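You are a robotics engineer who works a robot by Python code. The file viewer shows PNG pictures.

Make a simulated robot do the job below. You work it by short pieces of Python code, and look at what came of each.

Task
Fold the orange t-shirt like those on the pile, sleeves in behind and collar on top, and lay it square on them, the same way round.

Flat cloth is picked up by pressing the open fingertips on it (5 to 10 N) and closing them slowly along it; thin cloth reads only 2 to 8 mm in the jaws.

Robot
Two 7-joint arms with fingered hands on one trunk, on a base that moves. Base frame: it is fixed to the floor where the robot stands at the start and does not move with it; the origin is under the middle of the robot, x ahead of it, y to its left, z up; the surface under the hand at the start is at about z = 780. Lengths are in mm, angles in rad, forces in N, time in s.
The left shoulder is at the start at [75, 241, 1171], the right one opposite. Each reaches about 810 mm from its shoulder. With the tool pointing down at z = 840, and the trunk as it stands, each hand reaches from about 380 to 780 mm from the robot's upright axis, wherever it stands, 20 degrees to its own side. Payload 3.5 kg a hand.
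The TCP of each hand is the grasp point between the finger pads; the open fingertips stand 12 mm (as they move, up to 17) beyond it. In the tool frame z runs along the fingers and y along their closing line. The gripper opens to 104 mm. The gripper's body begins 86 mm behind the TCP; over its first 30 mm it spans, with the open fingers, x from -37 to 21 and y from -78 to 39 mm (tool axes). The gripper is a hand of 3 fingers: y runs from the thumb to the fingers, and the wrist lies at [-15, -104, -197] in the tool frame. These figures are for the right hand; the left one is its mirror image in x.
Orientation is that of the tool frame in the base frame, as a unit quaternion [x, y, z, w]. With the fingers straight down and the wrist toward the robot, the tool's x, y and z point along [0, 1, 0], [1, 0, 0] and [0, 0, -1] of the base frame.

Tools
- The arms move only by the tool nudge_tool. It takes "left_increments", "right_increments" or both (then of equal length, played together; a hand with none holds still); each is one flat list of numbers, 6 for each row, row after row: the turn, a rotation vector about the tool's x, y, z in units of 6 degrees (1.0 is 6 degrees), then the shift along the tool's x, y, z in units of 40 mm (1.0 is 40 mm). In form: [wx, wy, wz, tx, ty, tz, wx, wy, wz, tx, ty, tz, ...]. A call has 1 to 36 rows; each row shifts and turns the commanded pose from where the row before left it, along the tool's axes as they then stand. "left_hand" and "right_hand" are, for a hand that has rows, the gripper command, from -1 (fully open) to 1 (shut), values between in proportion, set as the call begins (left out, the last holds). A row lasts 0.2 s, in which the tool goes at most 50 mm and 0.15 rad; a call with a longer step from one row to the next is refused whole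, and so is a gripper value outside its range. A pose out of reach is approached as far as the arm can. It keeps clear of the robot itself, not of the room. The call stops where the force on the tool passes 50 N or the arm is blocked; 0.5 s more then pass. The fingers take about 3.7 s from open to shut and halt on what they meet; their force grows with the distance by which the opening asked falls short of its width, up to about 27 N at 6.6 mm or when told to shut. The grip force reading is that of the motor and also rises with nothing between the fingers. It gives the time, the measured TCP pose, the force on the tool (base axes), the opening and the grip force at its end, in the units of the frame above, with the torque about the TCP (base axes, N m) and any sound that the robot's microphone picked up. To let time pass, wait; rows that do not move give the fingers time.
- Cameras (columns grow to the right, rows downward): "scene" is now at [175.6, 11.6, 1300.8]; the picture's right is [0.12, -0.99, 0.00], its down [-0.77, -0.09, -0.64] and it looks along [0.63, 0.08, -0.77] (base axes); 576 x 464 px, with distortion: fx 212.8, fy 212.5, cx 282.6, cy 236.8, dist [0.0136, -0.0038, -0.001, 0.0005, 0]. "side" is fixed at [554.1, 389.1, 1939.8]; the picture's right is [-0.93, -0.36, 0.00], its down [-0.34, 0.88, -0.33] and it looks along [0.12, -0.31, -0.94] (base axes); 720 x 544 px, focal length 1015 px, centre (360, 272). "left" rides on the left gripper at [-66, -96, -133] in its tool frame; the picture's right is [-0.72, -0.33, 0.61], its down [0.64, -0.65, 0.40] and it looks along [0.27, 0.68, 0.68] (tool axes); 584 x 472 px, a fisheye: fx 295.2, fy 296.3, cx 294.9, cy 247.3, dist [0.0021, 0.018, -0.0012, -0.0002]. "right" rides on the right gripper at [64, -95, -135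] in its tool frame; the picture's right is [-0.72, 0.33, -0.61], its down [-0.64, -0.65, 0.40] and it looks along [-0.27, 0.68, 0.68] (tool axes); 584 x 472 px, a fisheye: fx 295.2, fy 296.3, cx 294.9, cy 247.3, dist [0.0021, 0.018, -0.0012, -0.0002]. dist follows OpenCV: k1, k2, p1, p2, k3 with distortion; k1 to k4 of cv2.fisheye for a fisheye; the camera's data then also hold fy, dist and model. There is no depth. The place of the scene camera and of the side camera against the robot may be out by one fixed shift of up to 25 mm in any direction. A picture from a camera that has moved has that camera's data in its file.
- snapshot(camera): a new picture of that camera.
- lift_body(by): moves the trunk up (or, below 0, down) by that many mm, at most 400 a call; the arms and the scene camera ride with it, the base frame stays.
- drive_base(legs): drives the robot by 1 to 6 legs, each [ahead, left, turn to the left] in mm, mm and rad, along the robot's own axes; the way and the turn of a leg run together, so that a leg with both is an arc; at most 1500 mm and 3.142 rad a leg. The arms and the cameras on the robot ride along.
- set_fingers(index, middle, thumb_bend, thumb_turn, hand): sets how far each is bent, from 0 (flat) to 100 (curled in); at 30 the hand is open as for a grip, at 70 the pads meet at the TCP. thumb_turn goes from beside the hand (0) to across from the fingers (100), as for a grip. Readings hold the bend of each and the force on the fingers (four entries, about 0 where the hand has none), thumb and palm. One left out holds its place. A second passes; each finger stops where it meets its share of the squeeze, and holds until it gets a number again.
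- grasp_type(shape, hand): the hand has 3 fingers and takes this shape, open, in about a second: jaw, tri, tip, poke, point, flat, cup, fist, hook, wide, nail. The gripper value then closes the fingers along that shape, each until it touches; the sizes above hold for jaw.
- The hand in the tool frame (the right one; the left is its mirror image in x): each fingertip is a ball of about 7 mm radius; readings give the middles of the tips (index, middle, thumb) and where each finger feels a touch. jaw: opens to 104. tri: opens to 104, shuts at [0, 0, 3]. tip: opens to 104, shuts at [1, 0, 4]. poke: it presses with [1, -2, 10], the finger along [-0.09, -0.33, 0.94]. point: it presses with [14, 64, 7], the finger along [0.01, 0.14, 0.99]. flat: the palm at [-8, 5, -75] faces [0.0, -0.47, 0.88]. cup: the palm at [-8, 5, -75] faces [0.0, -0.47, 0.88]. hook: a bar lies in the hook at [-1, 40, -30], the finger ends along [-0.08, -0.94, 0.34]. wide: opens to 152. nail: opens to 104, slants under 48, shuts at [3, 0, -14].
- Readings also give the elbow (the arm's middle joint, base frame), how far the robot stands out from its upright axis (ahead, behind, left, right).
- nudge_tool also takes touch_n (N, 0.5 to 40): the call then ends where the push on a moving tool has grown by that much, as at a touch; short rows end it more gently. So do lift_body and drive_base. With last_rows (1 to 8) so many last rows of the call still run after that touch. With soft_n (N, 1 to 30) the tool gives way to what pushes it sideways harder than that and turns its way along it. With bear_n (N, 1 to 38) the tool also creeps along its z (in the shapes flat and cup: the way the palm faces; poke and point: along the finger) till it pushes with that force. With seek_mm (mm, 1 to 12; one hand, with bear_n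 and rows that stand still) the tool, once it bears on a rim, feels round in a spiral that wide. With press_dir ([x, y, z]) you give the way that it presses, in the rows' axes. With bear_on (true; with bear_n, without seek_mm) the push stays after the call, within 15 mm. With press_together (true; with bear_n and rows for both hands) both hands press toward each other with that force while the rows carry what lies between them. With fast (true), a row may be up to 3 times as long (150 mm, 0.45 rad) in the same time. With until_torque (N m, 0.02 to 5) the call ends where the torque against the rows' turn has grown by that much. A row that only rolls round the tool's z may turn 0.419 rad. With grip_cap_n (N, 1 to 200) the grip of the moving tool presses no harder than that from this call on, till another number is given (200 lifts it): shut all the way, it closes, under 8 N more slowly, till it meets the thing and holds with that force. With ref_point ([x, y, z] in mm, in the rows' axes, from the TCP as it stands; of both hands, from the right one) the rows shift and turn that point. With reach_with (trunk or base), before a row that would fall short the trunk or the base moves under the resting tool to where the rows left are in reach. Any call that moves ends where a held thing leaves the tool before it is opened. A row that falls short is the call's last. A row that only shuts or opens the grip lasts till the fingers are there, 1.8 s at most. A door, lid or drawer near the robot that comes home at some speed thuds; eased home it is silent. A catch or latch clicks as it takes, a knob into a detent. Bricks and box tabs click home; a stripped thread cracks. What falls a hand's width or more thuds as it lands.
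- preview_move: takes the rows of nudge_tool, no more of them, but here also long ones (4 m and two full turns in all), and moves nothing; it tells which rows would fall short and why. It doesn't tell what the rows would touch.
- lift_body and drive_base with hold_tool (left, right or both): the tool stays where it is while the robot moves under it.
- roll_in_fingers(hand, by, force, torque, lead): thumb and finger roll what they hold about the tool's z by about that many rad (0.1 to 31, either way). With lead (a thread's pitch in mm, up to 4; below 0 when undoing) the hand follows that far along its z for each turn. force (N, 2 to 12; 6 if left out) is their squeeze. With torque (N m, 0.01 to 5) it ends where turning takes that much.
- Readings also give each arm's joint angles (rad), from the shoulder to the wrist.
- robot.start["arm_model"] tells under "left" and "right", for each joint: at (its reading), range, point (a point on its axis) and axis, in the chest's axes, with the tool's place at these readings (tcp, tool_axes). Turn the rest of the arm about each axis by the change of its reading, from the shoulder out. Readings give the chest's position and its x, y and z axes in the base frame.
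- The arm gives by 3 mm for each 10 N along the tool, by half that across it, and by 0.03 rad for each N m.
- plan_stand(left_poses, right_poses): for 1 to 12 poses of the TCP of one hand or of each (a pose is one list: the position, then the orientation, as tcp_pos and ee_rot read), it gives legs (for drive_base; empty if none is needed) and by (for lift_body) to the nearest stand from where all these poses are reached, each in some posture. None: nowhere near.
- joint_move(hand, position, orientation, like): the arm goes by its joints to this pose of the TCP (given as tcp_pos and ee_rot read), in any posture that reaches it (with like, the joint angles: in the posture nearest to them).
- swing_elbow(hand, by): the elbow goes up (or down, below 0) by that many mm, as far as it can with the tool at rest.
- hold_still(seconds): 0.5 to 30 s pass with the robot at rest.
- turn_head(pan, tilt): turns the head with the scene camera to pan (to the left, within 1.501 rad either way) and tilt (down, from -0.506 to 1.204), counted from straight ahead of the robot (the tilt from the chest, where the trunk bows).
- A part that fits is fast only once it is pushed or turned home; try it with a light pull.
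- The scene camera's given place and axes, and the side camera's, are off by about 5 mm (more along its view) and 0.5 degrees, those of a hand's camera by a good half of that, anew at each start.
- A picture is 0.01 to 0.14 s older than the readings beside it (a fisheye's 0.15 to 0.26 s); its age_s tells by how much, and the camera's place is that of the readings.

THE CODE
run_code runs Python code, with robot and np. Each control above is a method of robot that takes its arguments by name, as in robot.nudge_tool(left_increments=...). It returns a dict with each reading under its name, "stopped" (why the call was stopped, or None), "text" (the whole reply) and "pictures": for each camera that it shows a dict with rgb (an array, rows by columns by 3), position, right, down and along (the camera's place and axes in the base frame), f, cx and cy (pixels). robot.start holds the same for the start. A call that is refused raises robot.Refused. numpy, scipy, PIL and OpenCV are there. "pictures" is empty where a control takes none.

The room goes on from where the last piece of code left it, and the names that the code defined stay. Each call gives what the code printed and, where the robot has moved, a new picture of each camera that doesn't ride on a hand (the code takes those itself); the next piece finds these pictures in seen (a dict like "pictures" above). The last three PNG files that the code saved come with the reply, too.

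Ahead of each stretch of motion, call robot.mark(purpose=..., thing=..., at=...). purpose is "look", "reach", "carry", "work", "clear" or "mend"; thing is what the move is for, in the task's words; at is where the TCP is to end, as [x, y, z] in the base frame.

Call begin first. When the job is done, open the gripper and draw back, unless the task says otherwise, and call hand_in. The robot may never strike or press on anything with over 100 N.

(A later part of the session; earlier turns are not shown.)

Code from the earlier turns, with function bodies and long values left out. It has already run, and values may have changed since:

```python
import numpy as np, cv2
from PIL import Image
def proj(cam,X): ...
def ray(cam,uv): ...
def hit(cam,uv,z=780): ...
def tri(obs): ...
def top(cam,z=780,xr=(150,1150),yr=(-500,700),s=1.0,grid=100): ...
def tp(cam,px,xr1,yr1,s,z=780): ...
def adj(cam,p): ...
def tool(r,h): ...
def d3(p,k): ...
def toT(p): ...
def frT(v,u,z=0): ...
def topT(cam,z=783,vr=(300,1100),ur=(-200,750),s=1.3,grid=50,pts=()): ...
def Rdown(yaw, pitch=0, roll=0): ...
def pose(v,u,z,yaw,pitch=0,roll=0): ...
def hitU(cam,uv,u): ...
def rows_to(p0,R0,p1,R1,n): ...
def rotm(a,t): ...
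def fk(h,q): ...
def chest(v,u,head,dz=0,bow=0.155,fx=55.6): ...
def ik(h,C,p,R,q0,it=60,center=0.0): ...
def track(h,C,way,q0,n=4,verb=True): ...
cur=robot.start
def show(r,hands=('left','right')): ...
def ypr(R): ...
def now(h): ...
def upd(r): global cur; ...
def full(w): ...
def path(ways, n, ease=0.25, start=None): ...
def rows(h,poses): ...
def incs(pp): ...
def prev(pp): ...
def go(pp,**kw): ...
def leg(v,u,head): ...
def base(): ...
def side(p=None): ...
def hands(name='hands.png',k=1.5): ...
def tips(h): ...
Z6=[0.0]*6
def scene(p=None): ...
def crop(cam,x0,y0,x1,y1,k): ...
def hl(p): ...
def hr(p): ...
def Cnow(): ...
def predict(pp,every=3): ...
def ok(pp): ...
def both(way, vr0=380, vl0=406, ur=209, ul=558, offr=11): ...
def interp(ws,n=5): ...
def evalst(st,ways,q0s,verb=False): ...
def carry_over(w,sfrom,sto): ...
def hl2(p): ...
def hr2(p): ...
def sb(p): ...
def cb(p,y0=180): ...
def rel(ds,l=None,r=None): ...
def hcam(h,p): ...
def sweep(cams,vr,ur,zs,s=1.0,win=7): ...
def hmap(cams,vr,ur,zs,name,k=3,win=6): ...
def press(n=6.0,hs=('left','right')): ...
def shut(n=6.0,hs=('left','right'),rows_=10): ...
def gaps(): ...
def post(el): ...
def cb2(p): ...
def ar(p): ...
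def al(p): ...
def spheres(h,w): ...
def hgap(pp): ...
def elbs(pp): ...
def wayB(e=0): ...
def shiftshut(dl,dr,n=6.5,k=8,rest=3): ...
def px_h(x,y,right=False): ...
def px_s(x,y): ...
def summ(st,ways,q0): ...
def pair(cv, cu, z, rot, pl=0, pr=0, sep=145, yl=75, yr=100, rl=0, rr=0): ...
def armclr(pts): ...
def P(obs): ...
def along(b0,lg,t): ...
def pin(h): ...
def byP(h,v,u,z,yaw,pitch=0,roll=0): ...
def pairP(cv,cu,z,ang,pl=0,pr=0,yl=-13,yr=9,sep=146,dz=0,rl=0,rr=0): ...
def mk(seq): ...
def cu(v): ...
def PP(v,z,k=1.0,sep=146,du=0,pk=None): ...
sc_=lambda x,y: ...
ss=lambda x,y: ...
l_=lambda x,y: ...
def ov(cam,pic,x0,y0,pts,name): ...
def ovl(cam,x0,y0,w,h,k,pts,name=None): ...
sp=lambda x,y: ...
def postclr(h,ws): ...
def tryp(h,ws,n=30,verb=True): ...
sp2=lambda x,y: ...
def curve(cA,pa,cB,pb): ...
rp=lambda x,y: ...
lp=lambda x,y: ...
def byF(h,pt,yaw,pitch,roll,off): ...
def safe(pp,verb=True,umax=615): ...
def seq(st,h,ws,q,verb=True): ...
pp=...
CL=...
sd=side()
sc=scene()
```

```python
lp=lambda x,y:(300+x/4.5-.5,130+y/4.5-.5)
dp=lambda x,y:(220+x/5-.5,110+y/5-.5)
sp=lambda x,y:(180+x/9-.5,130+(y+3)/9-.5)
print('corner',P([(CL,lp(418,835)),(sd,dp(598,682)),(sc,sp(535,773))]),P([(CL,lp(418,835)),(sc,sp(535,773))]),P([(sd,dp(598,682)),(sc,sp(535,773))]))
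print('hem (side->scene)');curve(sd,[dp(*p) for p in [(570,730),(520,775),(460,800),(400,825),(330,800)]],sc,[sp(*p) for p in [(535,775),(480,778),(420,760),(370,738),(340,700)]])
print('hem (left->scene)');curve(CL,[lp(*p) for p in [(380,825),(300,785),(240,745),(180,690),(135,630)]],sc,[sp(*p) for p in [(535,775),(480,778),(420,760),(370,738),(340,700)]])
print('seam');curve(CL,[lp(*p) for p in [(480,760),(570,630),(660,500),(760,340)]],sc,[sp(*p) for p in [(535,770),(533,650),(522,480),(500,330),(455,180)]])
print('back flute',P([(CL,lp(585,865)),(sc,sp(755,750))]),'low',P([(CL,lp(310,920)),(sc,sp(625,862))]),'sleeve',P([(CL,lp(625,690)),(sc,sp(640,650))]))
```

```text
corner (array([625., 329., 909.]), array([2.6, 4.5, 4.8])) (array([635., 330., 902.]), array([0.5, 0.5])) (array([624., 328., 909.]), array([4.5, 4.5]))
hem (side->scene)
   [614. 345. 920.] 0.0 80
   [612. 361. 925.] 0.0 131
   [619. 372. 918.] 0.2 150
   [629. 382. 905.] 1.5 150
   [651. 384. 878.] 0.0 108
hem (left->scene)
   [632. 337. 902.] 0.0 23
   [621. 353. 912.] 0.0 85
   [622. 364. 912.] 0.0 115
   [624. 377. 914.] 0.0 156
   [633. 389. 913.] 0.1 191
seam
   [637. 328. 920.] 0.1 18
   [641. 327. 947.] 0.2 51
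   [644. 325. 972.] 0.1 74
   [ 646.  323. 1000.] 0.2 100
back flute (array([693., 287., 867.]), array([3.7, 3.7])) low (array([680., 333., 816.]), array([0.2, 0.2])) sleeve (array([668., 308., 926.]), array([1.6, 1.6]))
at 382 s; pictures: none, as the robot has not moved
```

```python
pp=path({'left':[(595,425,932,32,0,-52),(634,438,945,12,0,-52)]},9)
if safe(pp):
    robot.mark(purpose='mend',thing='orange t-shirt',at=[float(x) for x in frT(640,378,935)])
    r=go(pp,left_hand=0.0);gaps()
    a,b=hands(k=1.4);CL2,CR=hcam('left',a),hcam('right',b)
    ovl(CL2,220,120,300,300,3.6,[(634,330,902),(622,364,912),(633,389,913)],'l.png');print(toT(CL2['position']),tips('left'))
```

```text
left ik 0 maxu 594 handu 627 armpost 617 handpost 510 minz 1035 elb [ 221.  581. 1095.] [ 1.11  1.15 -1.11  1.49  2.14 -0.6   0.17]
hgap 254 reach True => safe True
t 384.6 stopped None
  left [634.2 438.4 944.9] ypr [ 12.2  -0.2 -51.8] F [1.0, 1.4, 2.9] w 51.0 gf 0.0 elb [ 220.  580. 1090.] q [ 1.07  1.14 -1.05  1.49  2.1  -0.62  0.2 ]
  right [ 664.5  320.2 1295.6] ypr [-9.9  0.  75.1] F [0.8, 0.3, -0.5] w 0.0 gf 27.0 elb [ 527. -113. 1228.] q [ 1.89  0.07 -1.22  1.5   0.61 -1.09  2.43]
  left [[-5.7, 32.2, 4.5], [10.6, 33.2, 3.9], [-0.3, -33.7, 2.9]] gaps [52.1 53.8]
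  right [[7.0, 2.1, 4.1], [-12.1, 0.1, 4.4], [-1.2, -6.7, 3.9]] gaps [-2.  -1.1]
[ 529.66358654  483.16975495 1078.74833384] [array([667.14221003, 438.33556586, 946.48080271]), array([665.84679309, 448.84171405, 934.03119447]), array([601.74743456, 428.90202817, 943.47053571])]
at 385 s; pictures: scene, side, hands.png, l.png
```

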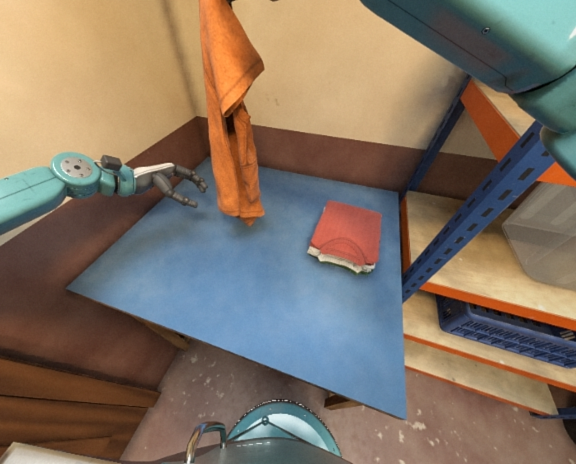

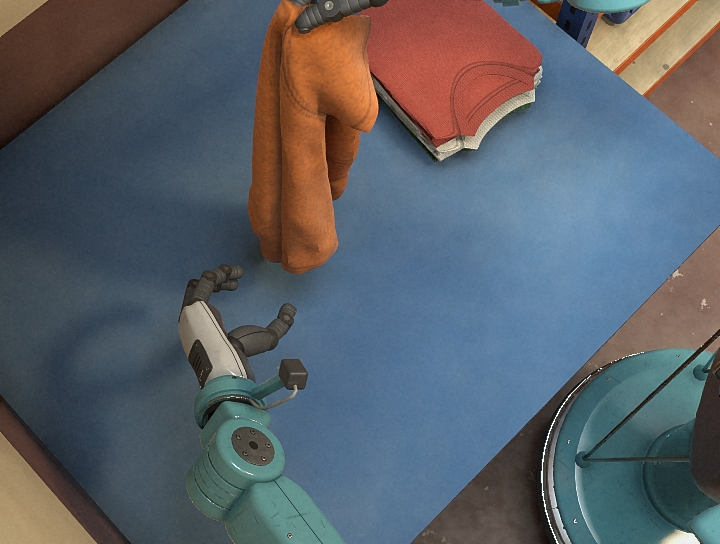

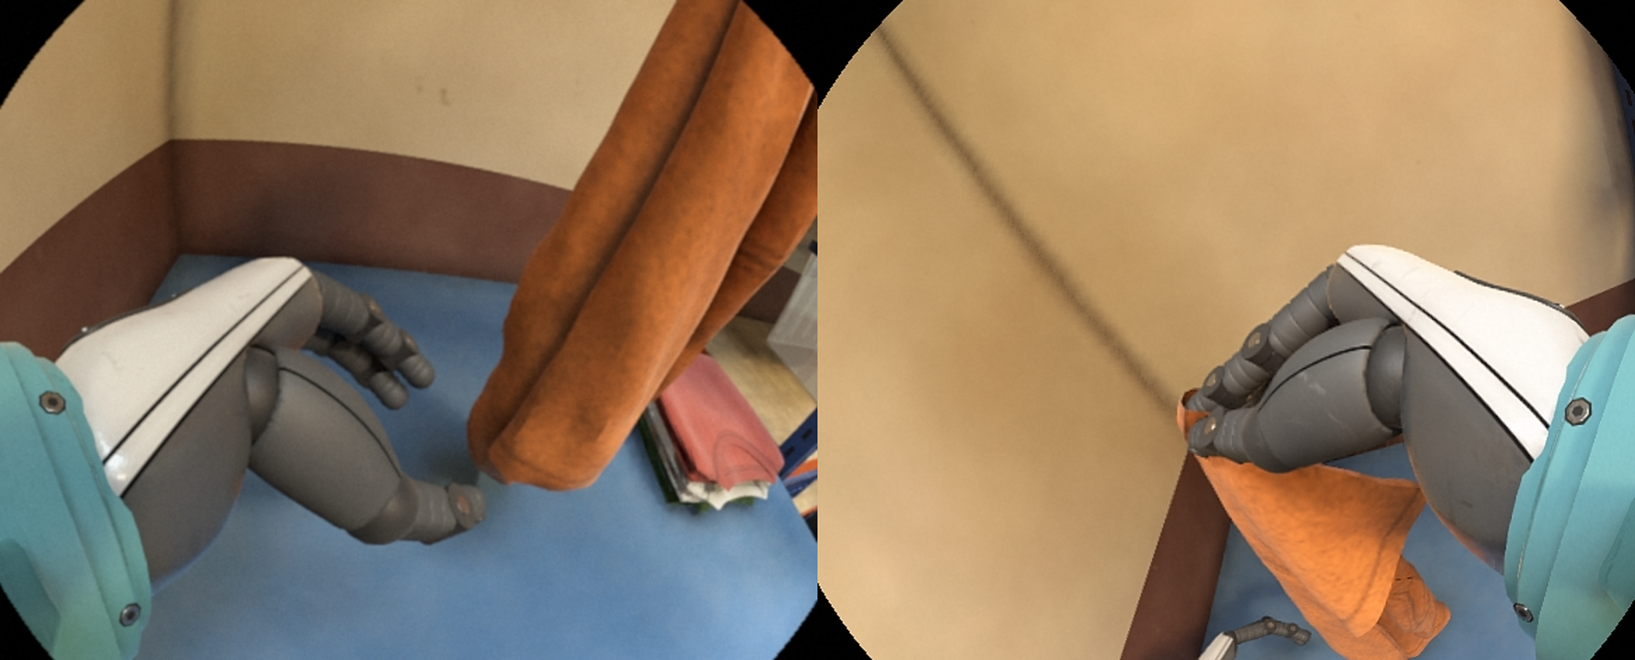

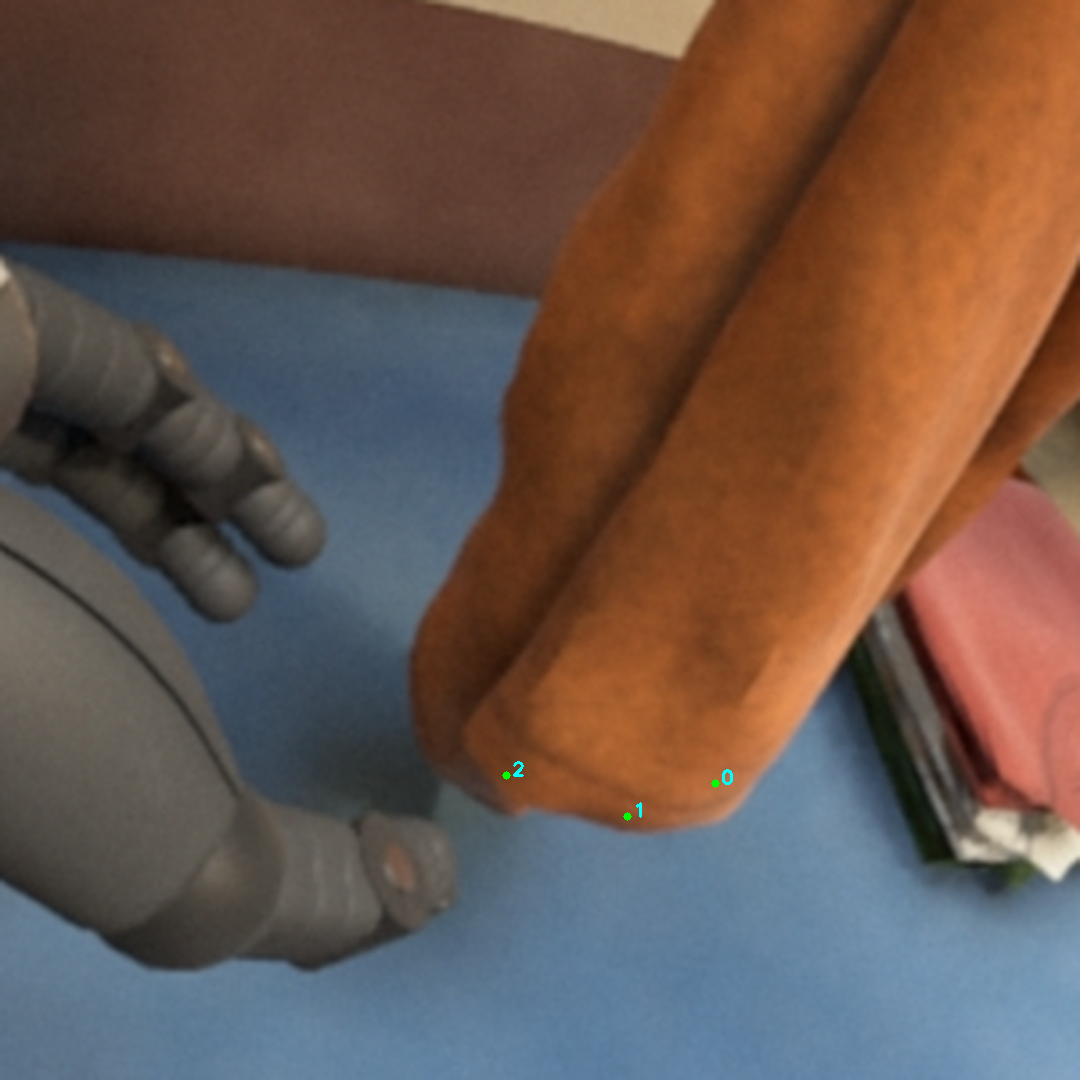

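```python
lp2=lambda x,y:(220+x/3.6-.5,120+y/3.6-.5)
Zc=938
im=np.full((900,900,3),255,np.uint8);k=6
tp=lambda v,u:(int((430-u)*k),int((740-v)*k))
for v in range(600,741,10): cv2.line(im,tp(v,430),tp(v,280),(225,225,225));cv2.putText(im,str(v),tp(v,430),0,.45,(0,0,0))
for u in range(280,431,10): cv2.line(im,tp(740,u),tp(590,u),(225,225,225));cv2.putText(im,str(u),tp(737,u),0,.45,(0,0,0))
def sil(cam,pts,col):
    pts=np.array(pts,float);t=np.linspace(0,len(pts)-1,30);B=np.stack([np.interp(t,range(len(pts)),pts[:,i]) for i in (0,1)],1)
    X=[toT(hit(cam,p,Zc)) for p in B]
    for p,q in zip(X,X[1:]): cv2.line(im,tp(*p[:2]),tp(*q[:2]),col,2)
sil(CL,[lp(*p) for p in [(380,160),(280,330),(210,470),(160,550),(130,610),(145,660),(240,745),(380,825),(420,830),(480,760),(570,630),(660,500),(760,340)]],(255,0,0))
sil(CL2,[lp2(*p) for p in [(780,245),(690,400),(620,510),(550,610),(480,700),(465,745),(520,800),(640,830),(725,820),(760,770),(850,650),(950,490)]],(0,150,0))
sil(CL2,[lp2(*p) for p in [(570,240),(505,400),(495,500),(440,590),(410,680),(430,760)]],(0,220,220))
sil(sd,[dp(*p) for p in [(312,300),(318,600),(318,780),(350,815),(400,825),(520,775),(598,682),(585,580),(560,400)]],(0,0,255))
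sil(sd,[dp(*p) for p in [(160,300),(147,480),(170,620),(205,700),(250,765)]],(200,0,200))
sil(sc,[sp(*p) for p in [(285,330),(320,480),(333,650),(350,720),(420,760),(535,775),(533,650),(522,480),(500,330)]],(120,120,0))
Image.fromarray(im).save('s.png')
```

```text
at 385 s; pictures: s.png
```

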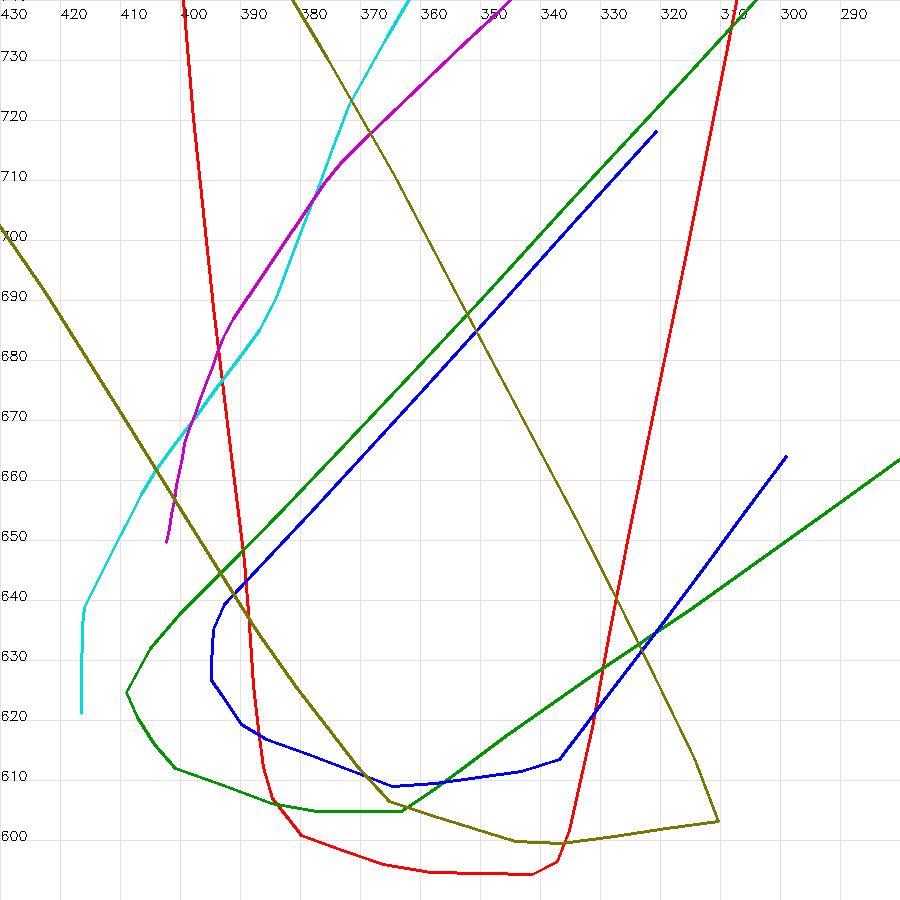

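```python
pp=path({'left':[(634,400,938,10,0,-62),(636,374,936,10,0,-66)]},8)
if safe(pp):
    r=go(pp,left_hand=0.17);gaps();print(tips('left'))
    a,b=hands(k=1.4);CL2,CR=hcam('left',a),hcam('right',b)
    ovl(CL2,220,160,240,240,4.5,[],'l.png')
    sd=side();Image.fromarray(sd['rgb'][170:330,210:370]).resize((960,960),Image.LANCZOS).save('side.png')
```

```text
left ik 0 maxu 579 handu 626 armpost 666 handpost 496 minz 1003 elb [ 226.  564. 1051.] [ 0.89  1.03 -0.93  1.51  2.33 -0.54  0.03]
hgap 268 reach True => safe True
t 386.8 stopped None
  left [636.2 373.7 936.3] ypr [ 10.1   0.1 -66.1] F [1.0, 1.3, 3.7] w 40.8 gf 0.1 elb [ 225.  562. 1048.] q [ 0.88  1.02 -0.91  1.51  2.32 -0.55  0.04]
  right [ 664.6  320.2 1295.5] ypr [-9.9  0.  75.1] F [0.9, 0.2, -0.3] w 0.0 gf 27.0 elb [ 527. -113. 1228.] q [ 1.89  0.07 -1.22  1.5   0.61 -1.09  2.43]
  left [[-6.1, 28.3, 4.1], [10.7, 29.3, 4.0], [-0.3, -29.1, 2.8]] gaps [43.7 45.4]
  right [[7.0, 2.1, 4.1], [-12.1, 0.1, 4.4], [-1.2, -6.7, 3.9]] gaps [-2.  -1.1]
[array([665.1051969, 372.5589961, 940.2753453]), array([664.91026574, 379.53836995, 924.96194129]), array([607.98599791, 365.96600492, 935.37436845])]
at 388 s; pictures: scene, side, hands.png, l.png, side.png
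```

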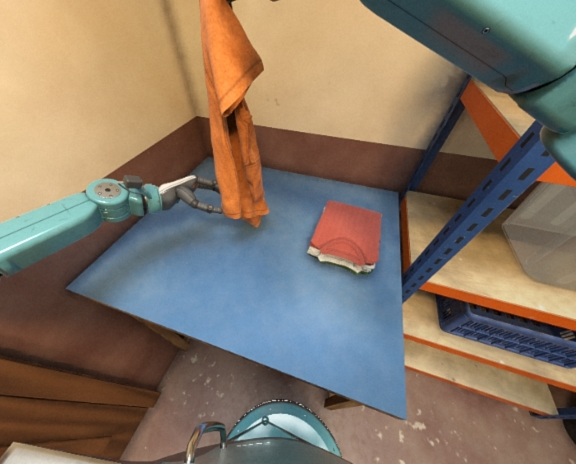

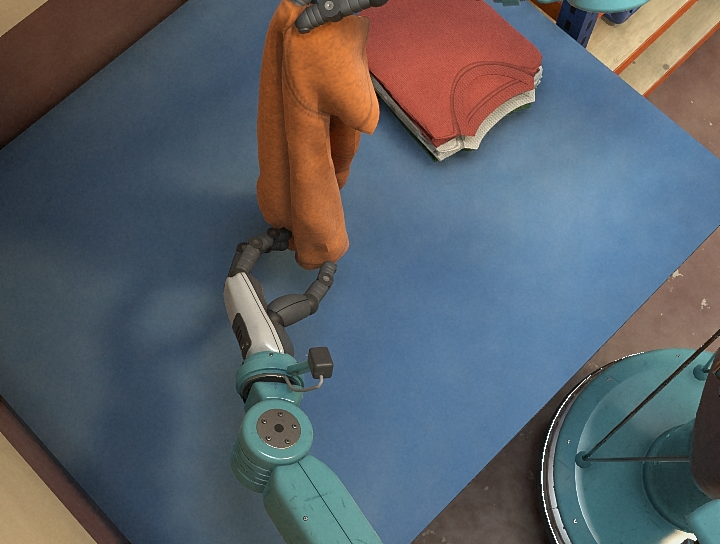

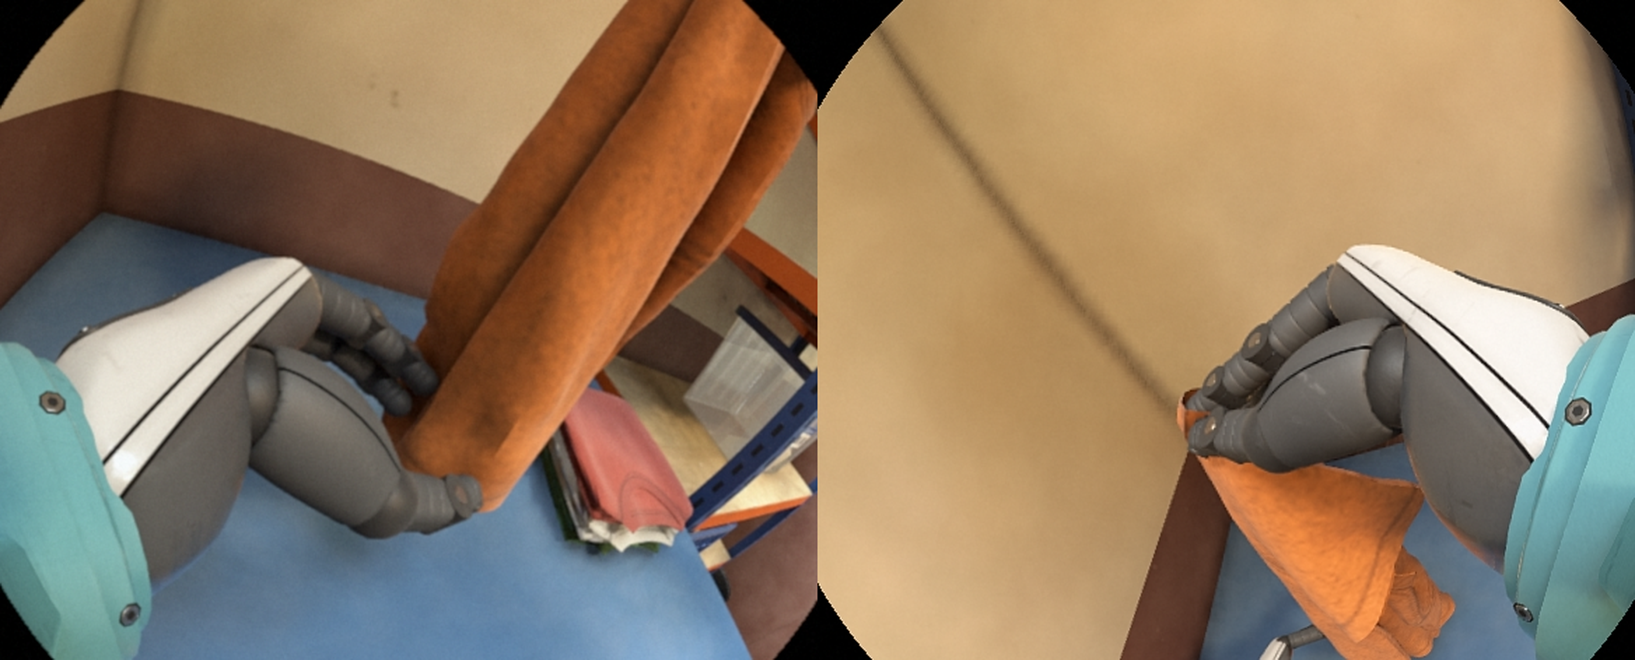

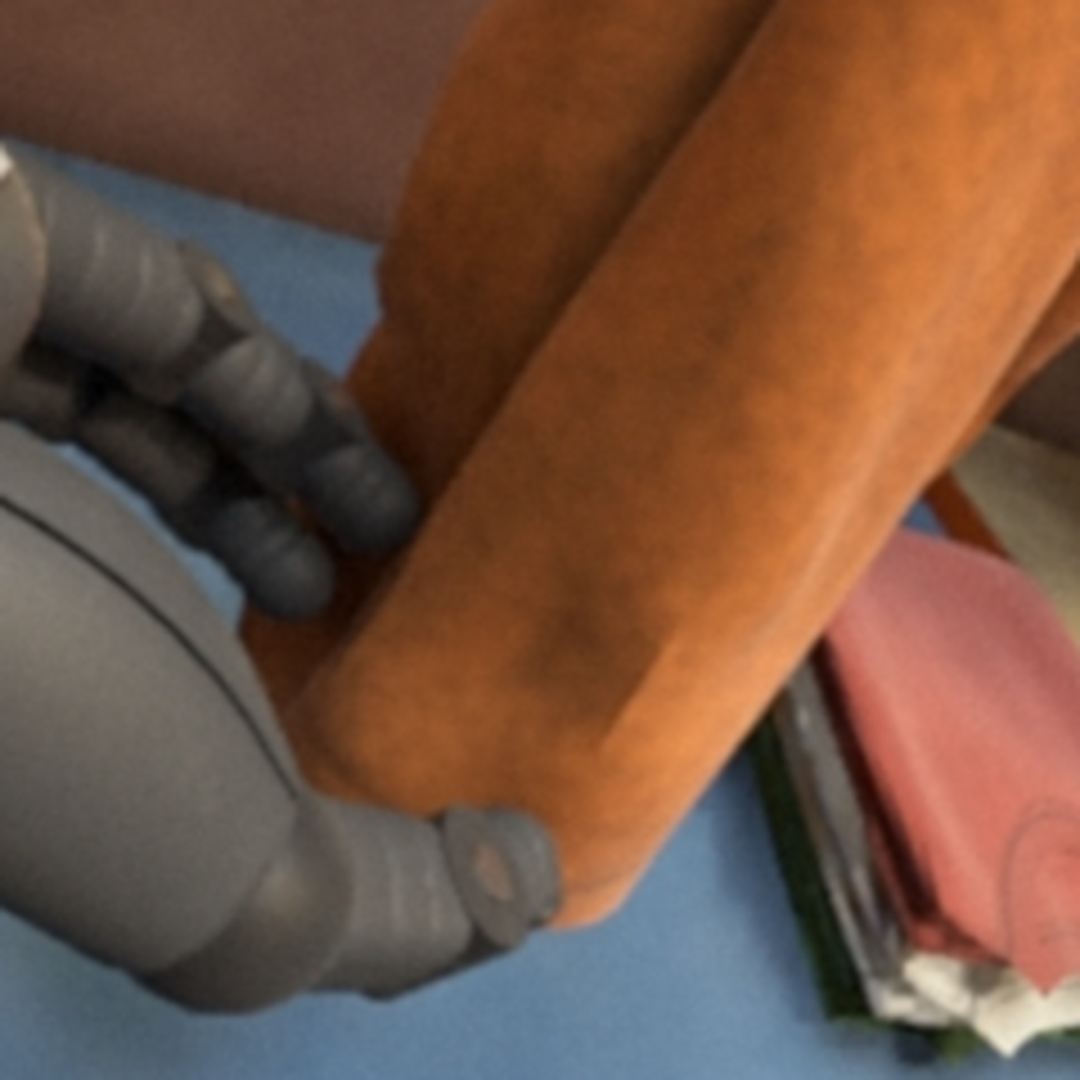

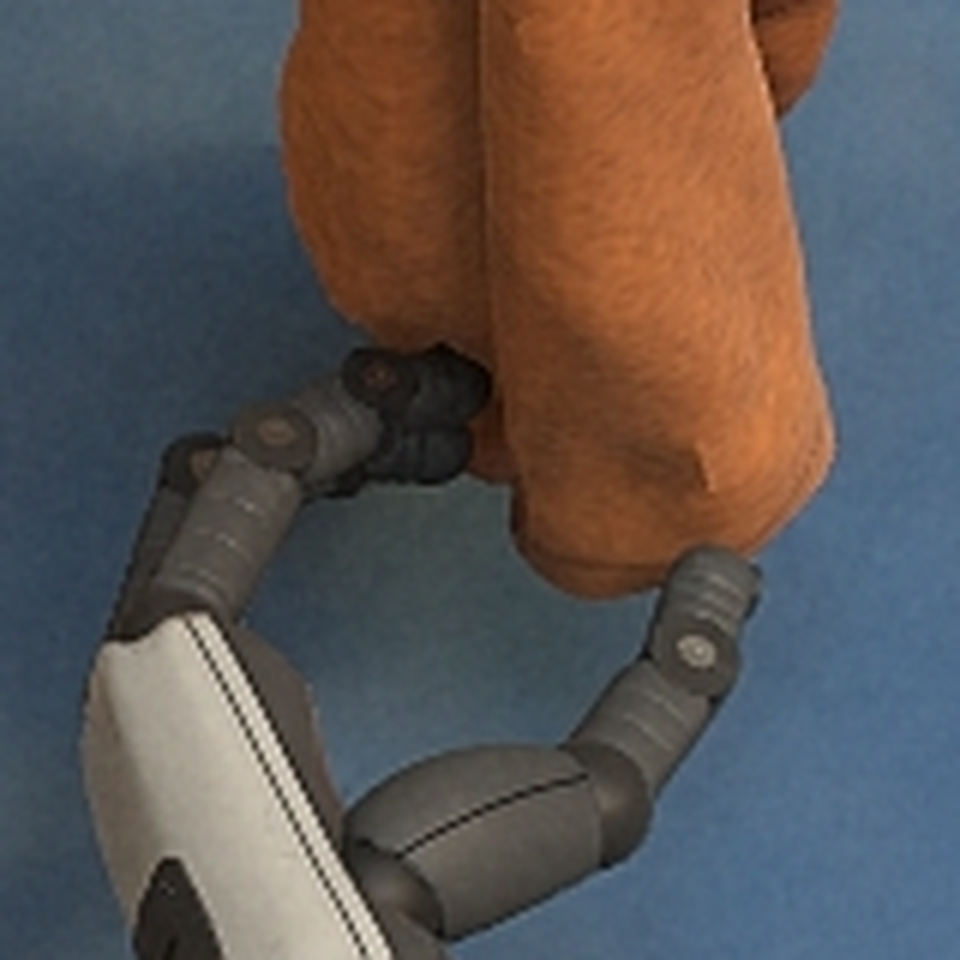

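```python
r=upd(robot.nudge_tool(left_increments=[0,0,0,0,0,2.5/40]*3+Z6*8,left_hand=1));show(r);gaps()
a,b=hands(k=1.4);CL2,CR=hcam('left',a),hcam('right',b)
ovl(CL2,220,160,240,240,4.5,[],'l.png')
sd=side();Image.fromarray(sd['rgb'][170:330,210:370]).resize((960,960),Image.LANCZOS).save('side.png')
```

```text
t 390.3 stopped None
  left [636.8 367.  933.6] ypr [ 10.1   0.1 -66.1] F [1.4, 1.5, 3.7] w 0.0 gf 27.8 elb [ 227.  562. 1047.] q [ 0.87  1.01 -0.92  1.52  2.3  -0.53  0.06]
  right [ 664.7  320.2 1295.4] ypr [-9.9  0.  75.1] F [0.6, 0.0, -0.5] w 0.0 gf 27.2 elb [ 527. -113. 1228.] q [ 1.89  0.07 -1.22  1.5   0.61 -1.09  2.43]
  left [[-6.0, 4.6, 5.1], [10.4, -0.1, 4.1], [-1.6, -9.8, 4.6]] gaps [1.1 1.4]
  right [[7.0, 2.1, 4.1], [-12.1, 0.1, 4.4], [-1.2, -6.7, 3.9]] gaps [-2.  -1.1]
at 392 s; pictures: scene, side, hands.png, l.png, side.png
```

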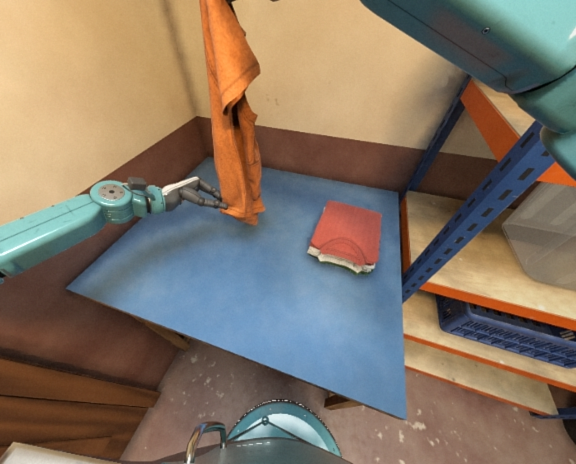

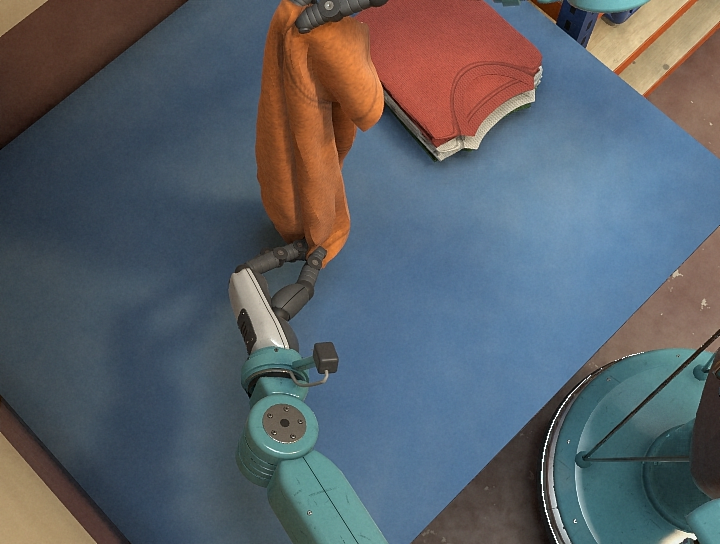

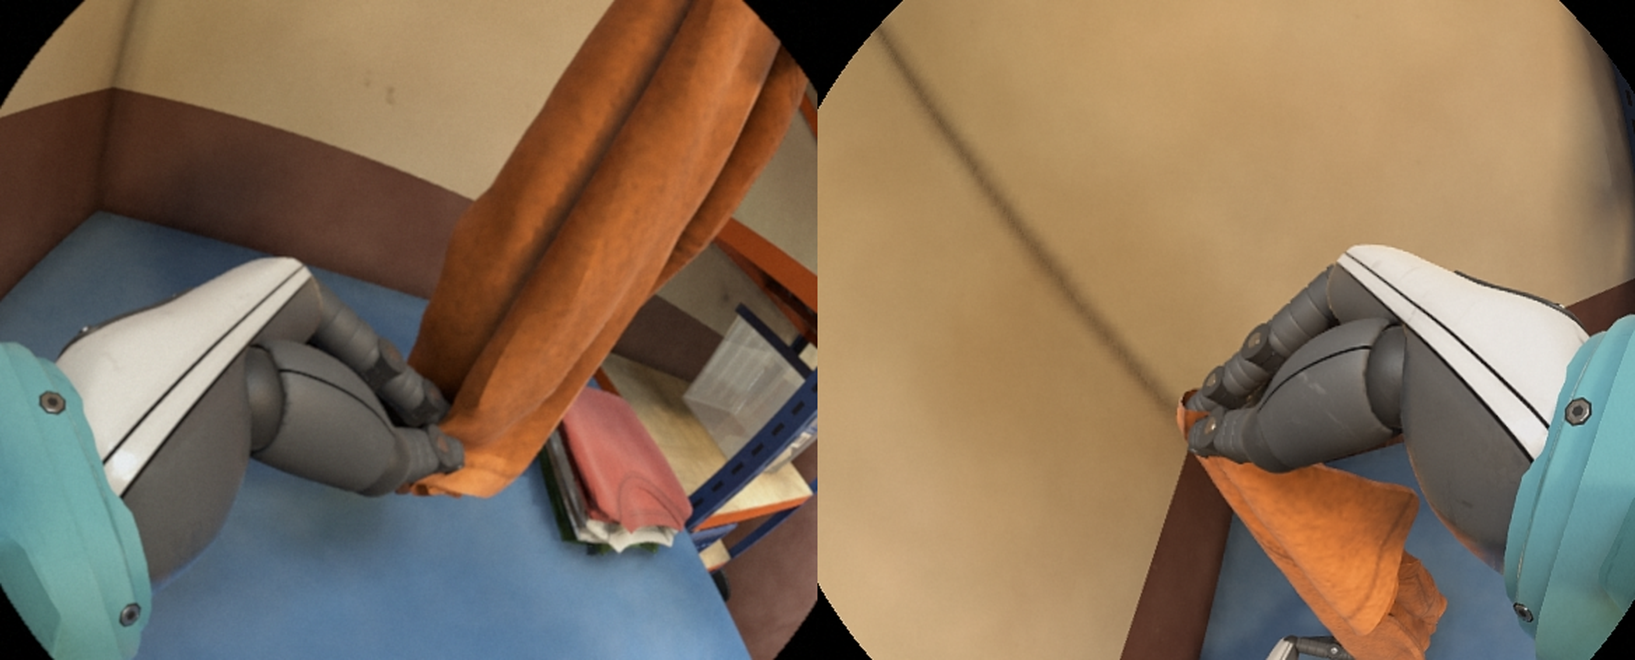

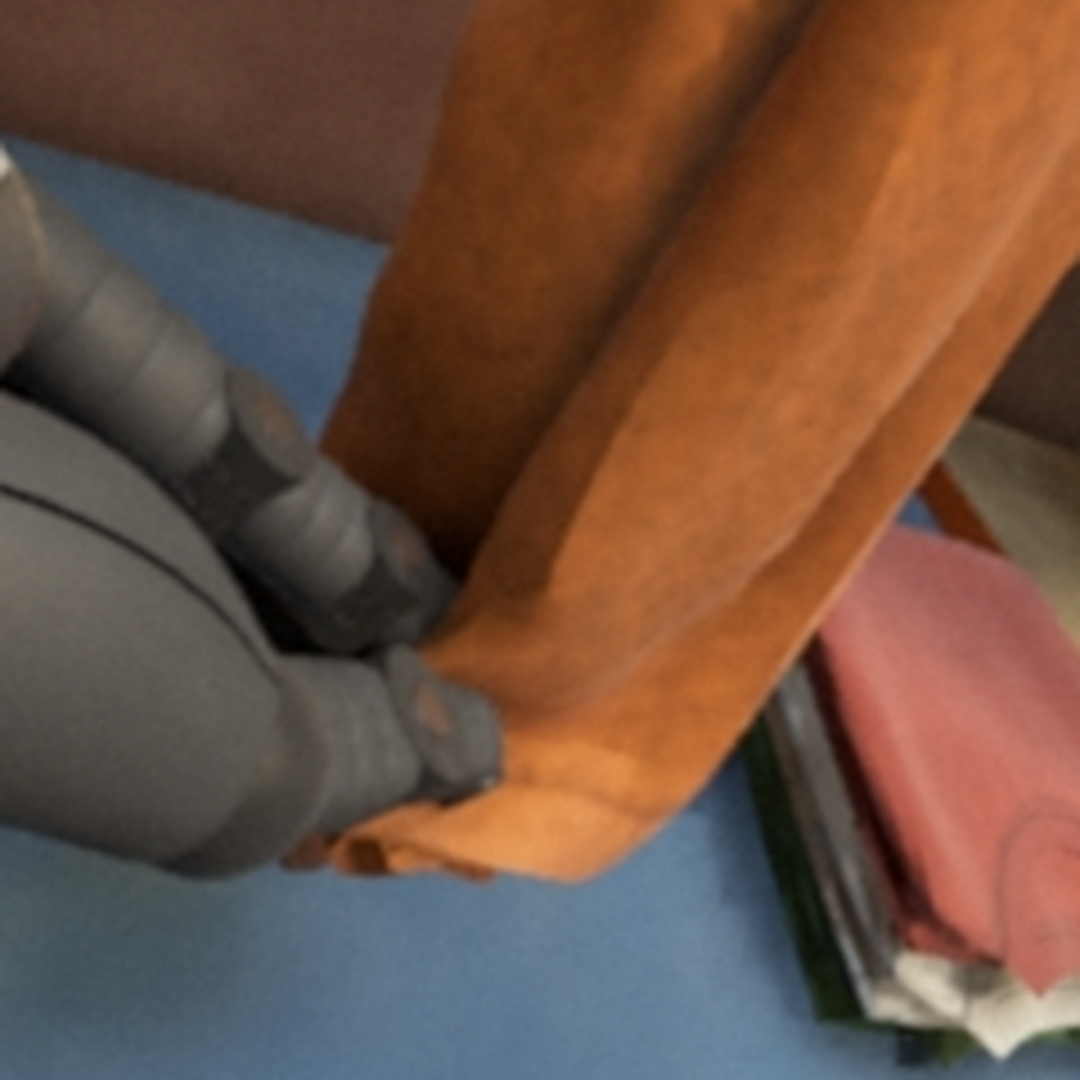

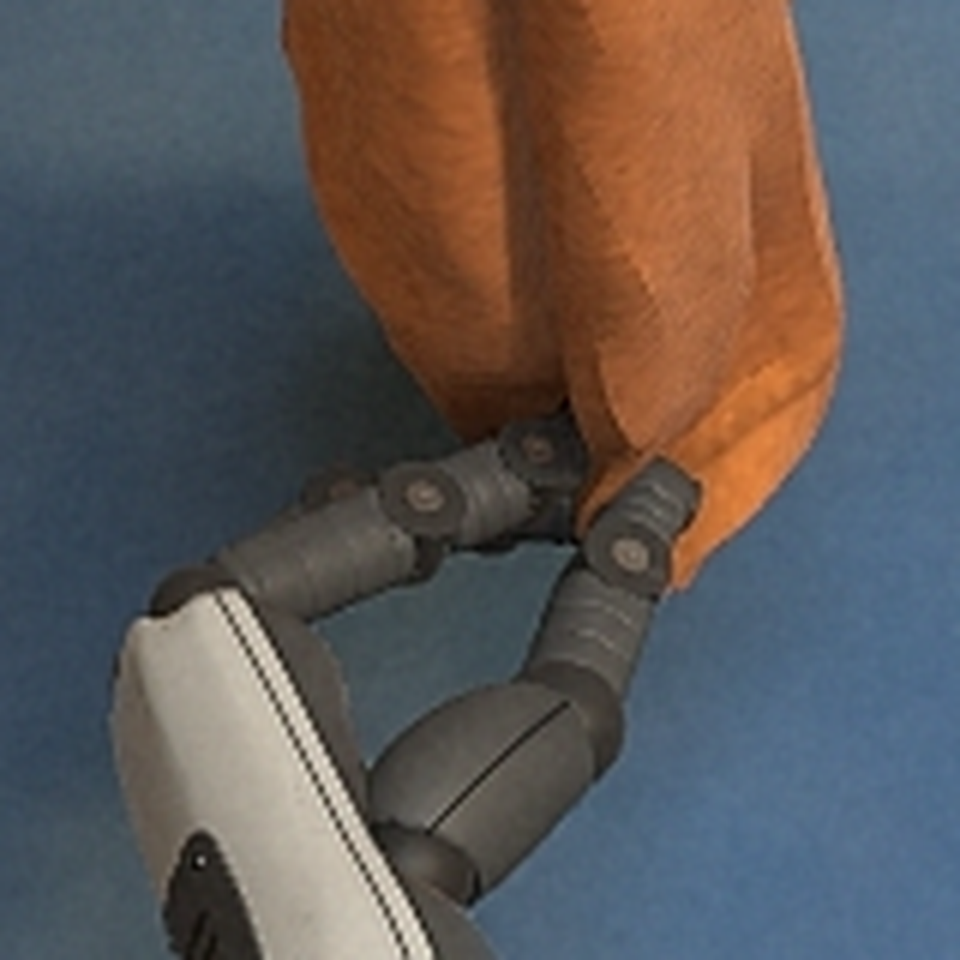

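```python
Ls=[];Rs_=[]
for t in (0.25,0.5,0.75,1):
    an=np.radians(7.5+t*(88-7.5));c=np.array([651+t*44,343+t*45,1114+t*70]);d=np.array([-14*(1-t)-5*t,np.sin(an)*181,-np.cos(an)*181])
    Ls.append((*(c+d),10+10*t,8*t,-66+56*t));Rs_.append((*(c-d),-10+8*t,0,75-12*t))
pp=path({'left':Ls,'right':Rs_},20)
print(np.round(Ls),np.round(Rs_),[round(np.linalg.norm(l[:3]-r_[:3])) for l,r_ in zip(pp['left'],pp['right'])])
if safe(pp):
    robot.mark(purpose='mend',thing='orange t-shirt',at=[float(x) for x in frT(*Ls[-1][:3])])
    r=go(pp);gaps()
    a,b=hands(k=1.4);CL,CR=hcam('left',a),hcam('right',b)
```

```text
[[ 650.  438.  971.   12.    2.  -52.]
 [ 664.  499. 1027.   15.    4.  -38.]
 [ 677.  544. 1098.   18.    6.  -24.]
 [ 690.  569. 1178.   20.    8.  -10.]] [[ 674.  270. 1292.   -8.    0.   72.]
 [ 682.  232. 1271.   -6.    0.   69.]
 [ 691.  209. 1235.   -4.    0.   66.]
 [ 700.  207. 1190.   -2.    0.   63.]] [365, 364, 363, 362, 362, 363, 363, 363, 363, 362, 363, 363, 364, 362, 360, 360, 360, 361, 362, 362]
left ik 0 maxu 601 handu 651 armpost 666 handpost 493 minz 1004 elb [ 306.  549. 1220.] [ 1.92  0.89 -1.21  1.11  1.31 -1.29  0.41]
right ik 0 maxu 143 handu 330 armpost 95 handpost 125 minz 1181 elb [ 533. -232. 1181.] [ 1.74  0.47 -1.27  1.73  0.87 -0.92  2.06]
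hgap 274 reach True => safe True
t 396.2 stopped None
  left [ 691.1  569.  1177. ] ypr [ 20.    8.2 -10.2] F [0.3, -0.2, -0.4] w 0.0 gf 26.5 elb [ 305.  549. 1220.] q [ 1.92  0.89 -1.22  1.11  1.32 -1.28  0.41]
  right [ 700.1  207.2 1190.3] ypr [-2.3 -0.1 62.9] F [0.8, 1.4, 0.0] w 0.0 gf 26.9 elb [ 533. -231. 1180.] q [ 1.73  0.47 -1.26  1.74  0.86 -0.93  2.06]
  left [[-6.0, 4.6, 5.1], [11.3, 0.7, 3.7], [-1.6, -9.8, 4.6]] gaps [1.1 2.7]
  right [[7.0, 2.1, 4.1], [-12.1, 0.1, 4.4], [-0.5, -6.3, 4.1]] gaps [-2.7 -0.7]
at 397 s; pictures: scene, side, hands.png
```

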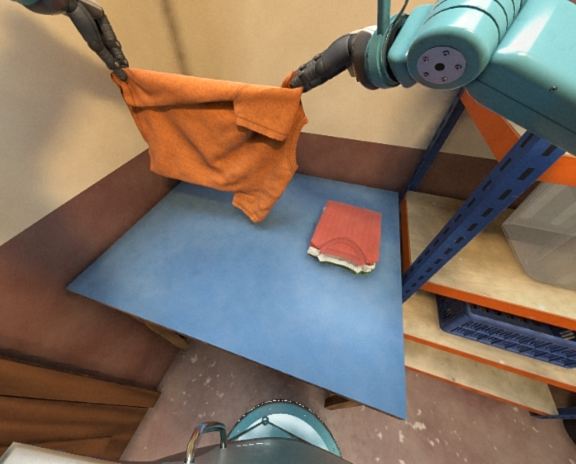

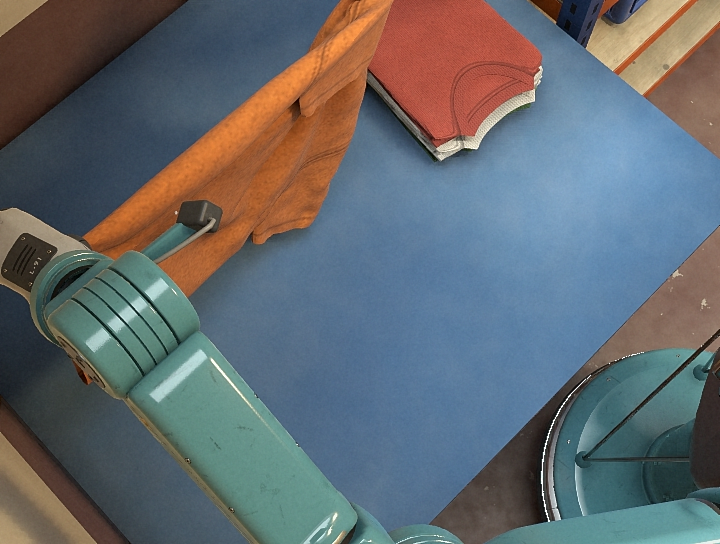

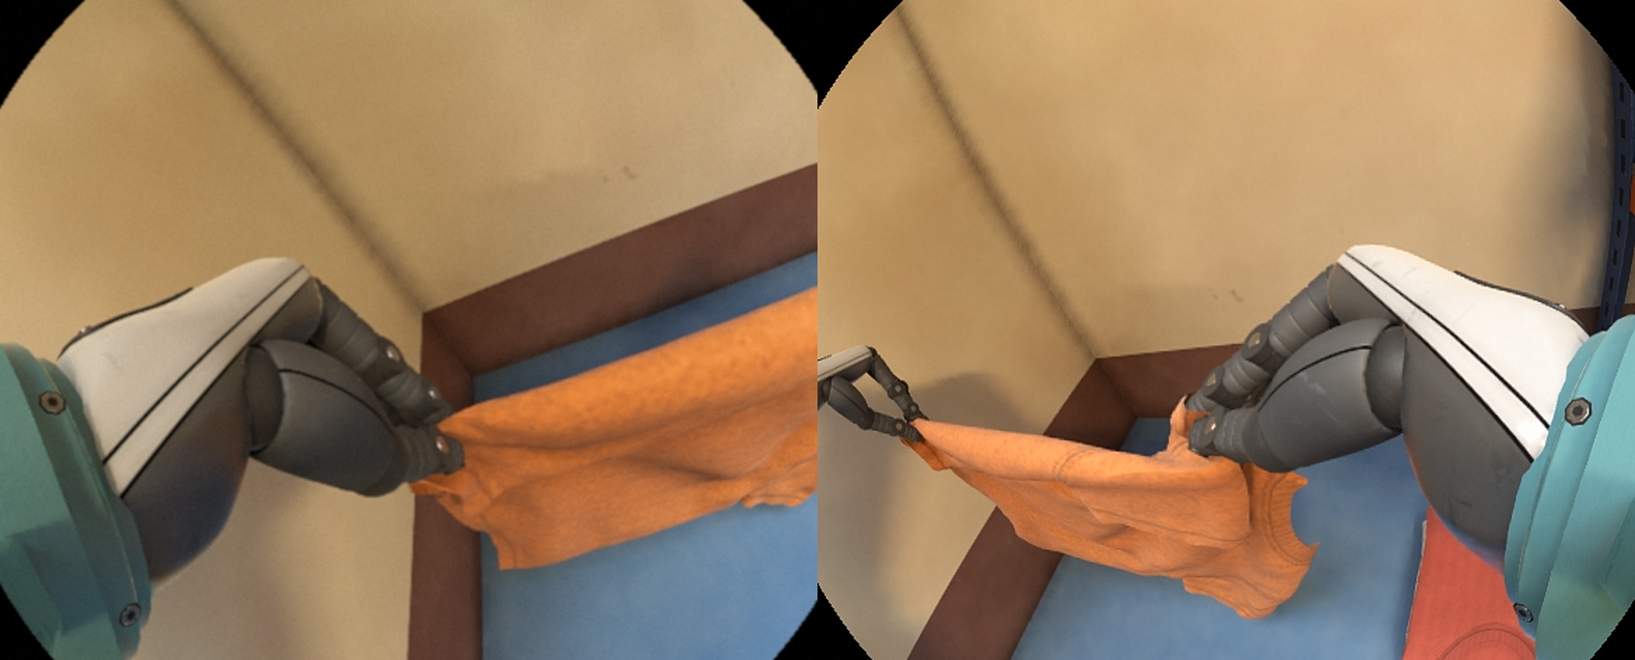

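```python
ims=[scene()['rgb'].astype(np.float32) for _ in range(4)]
sc=scene();sc['rgb']=np.mean(ims,0).astype(np.uint8)
ovl(sc,90,40,240,200,5.5,[],'s.png')
ovl(CL,250,250,240,200,5,[],'l.png')
ovl(CR,40,270,340,190,4,[],'r.png');
```

```text
at 397 s; pictures: s.png, l.png, r.png
```

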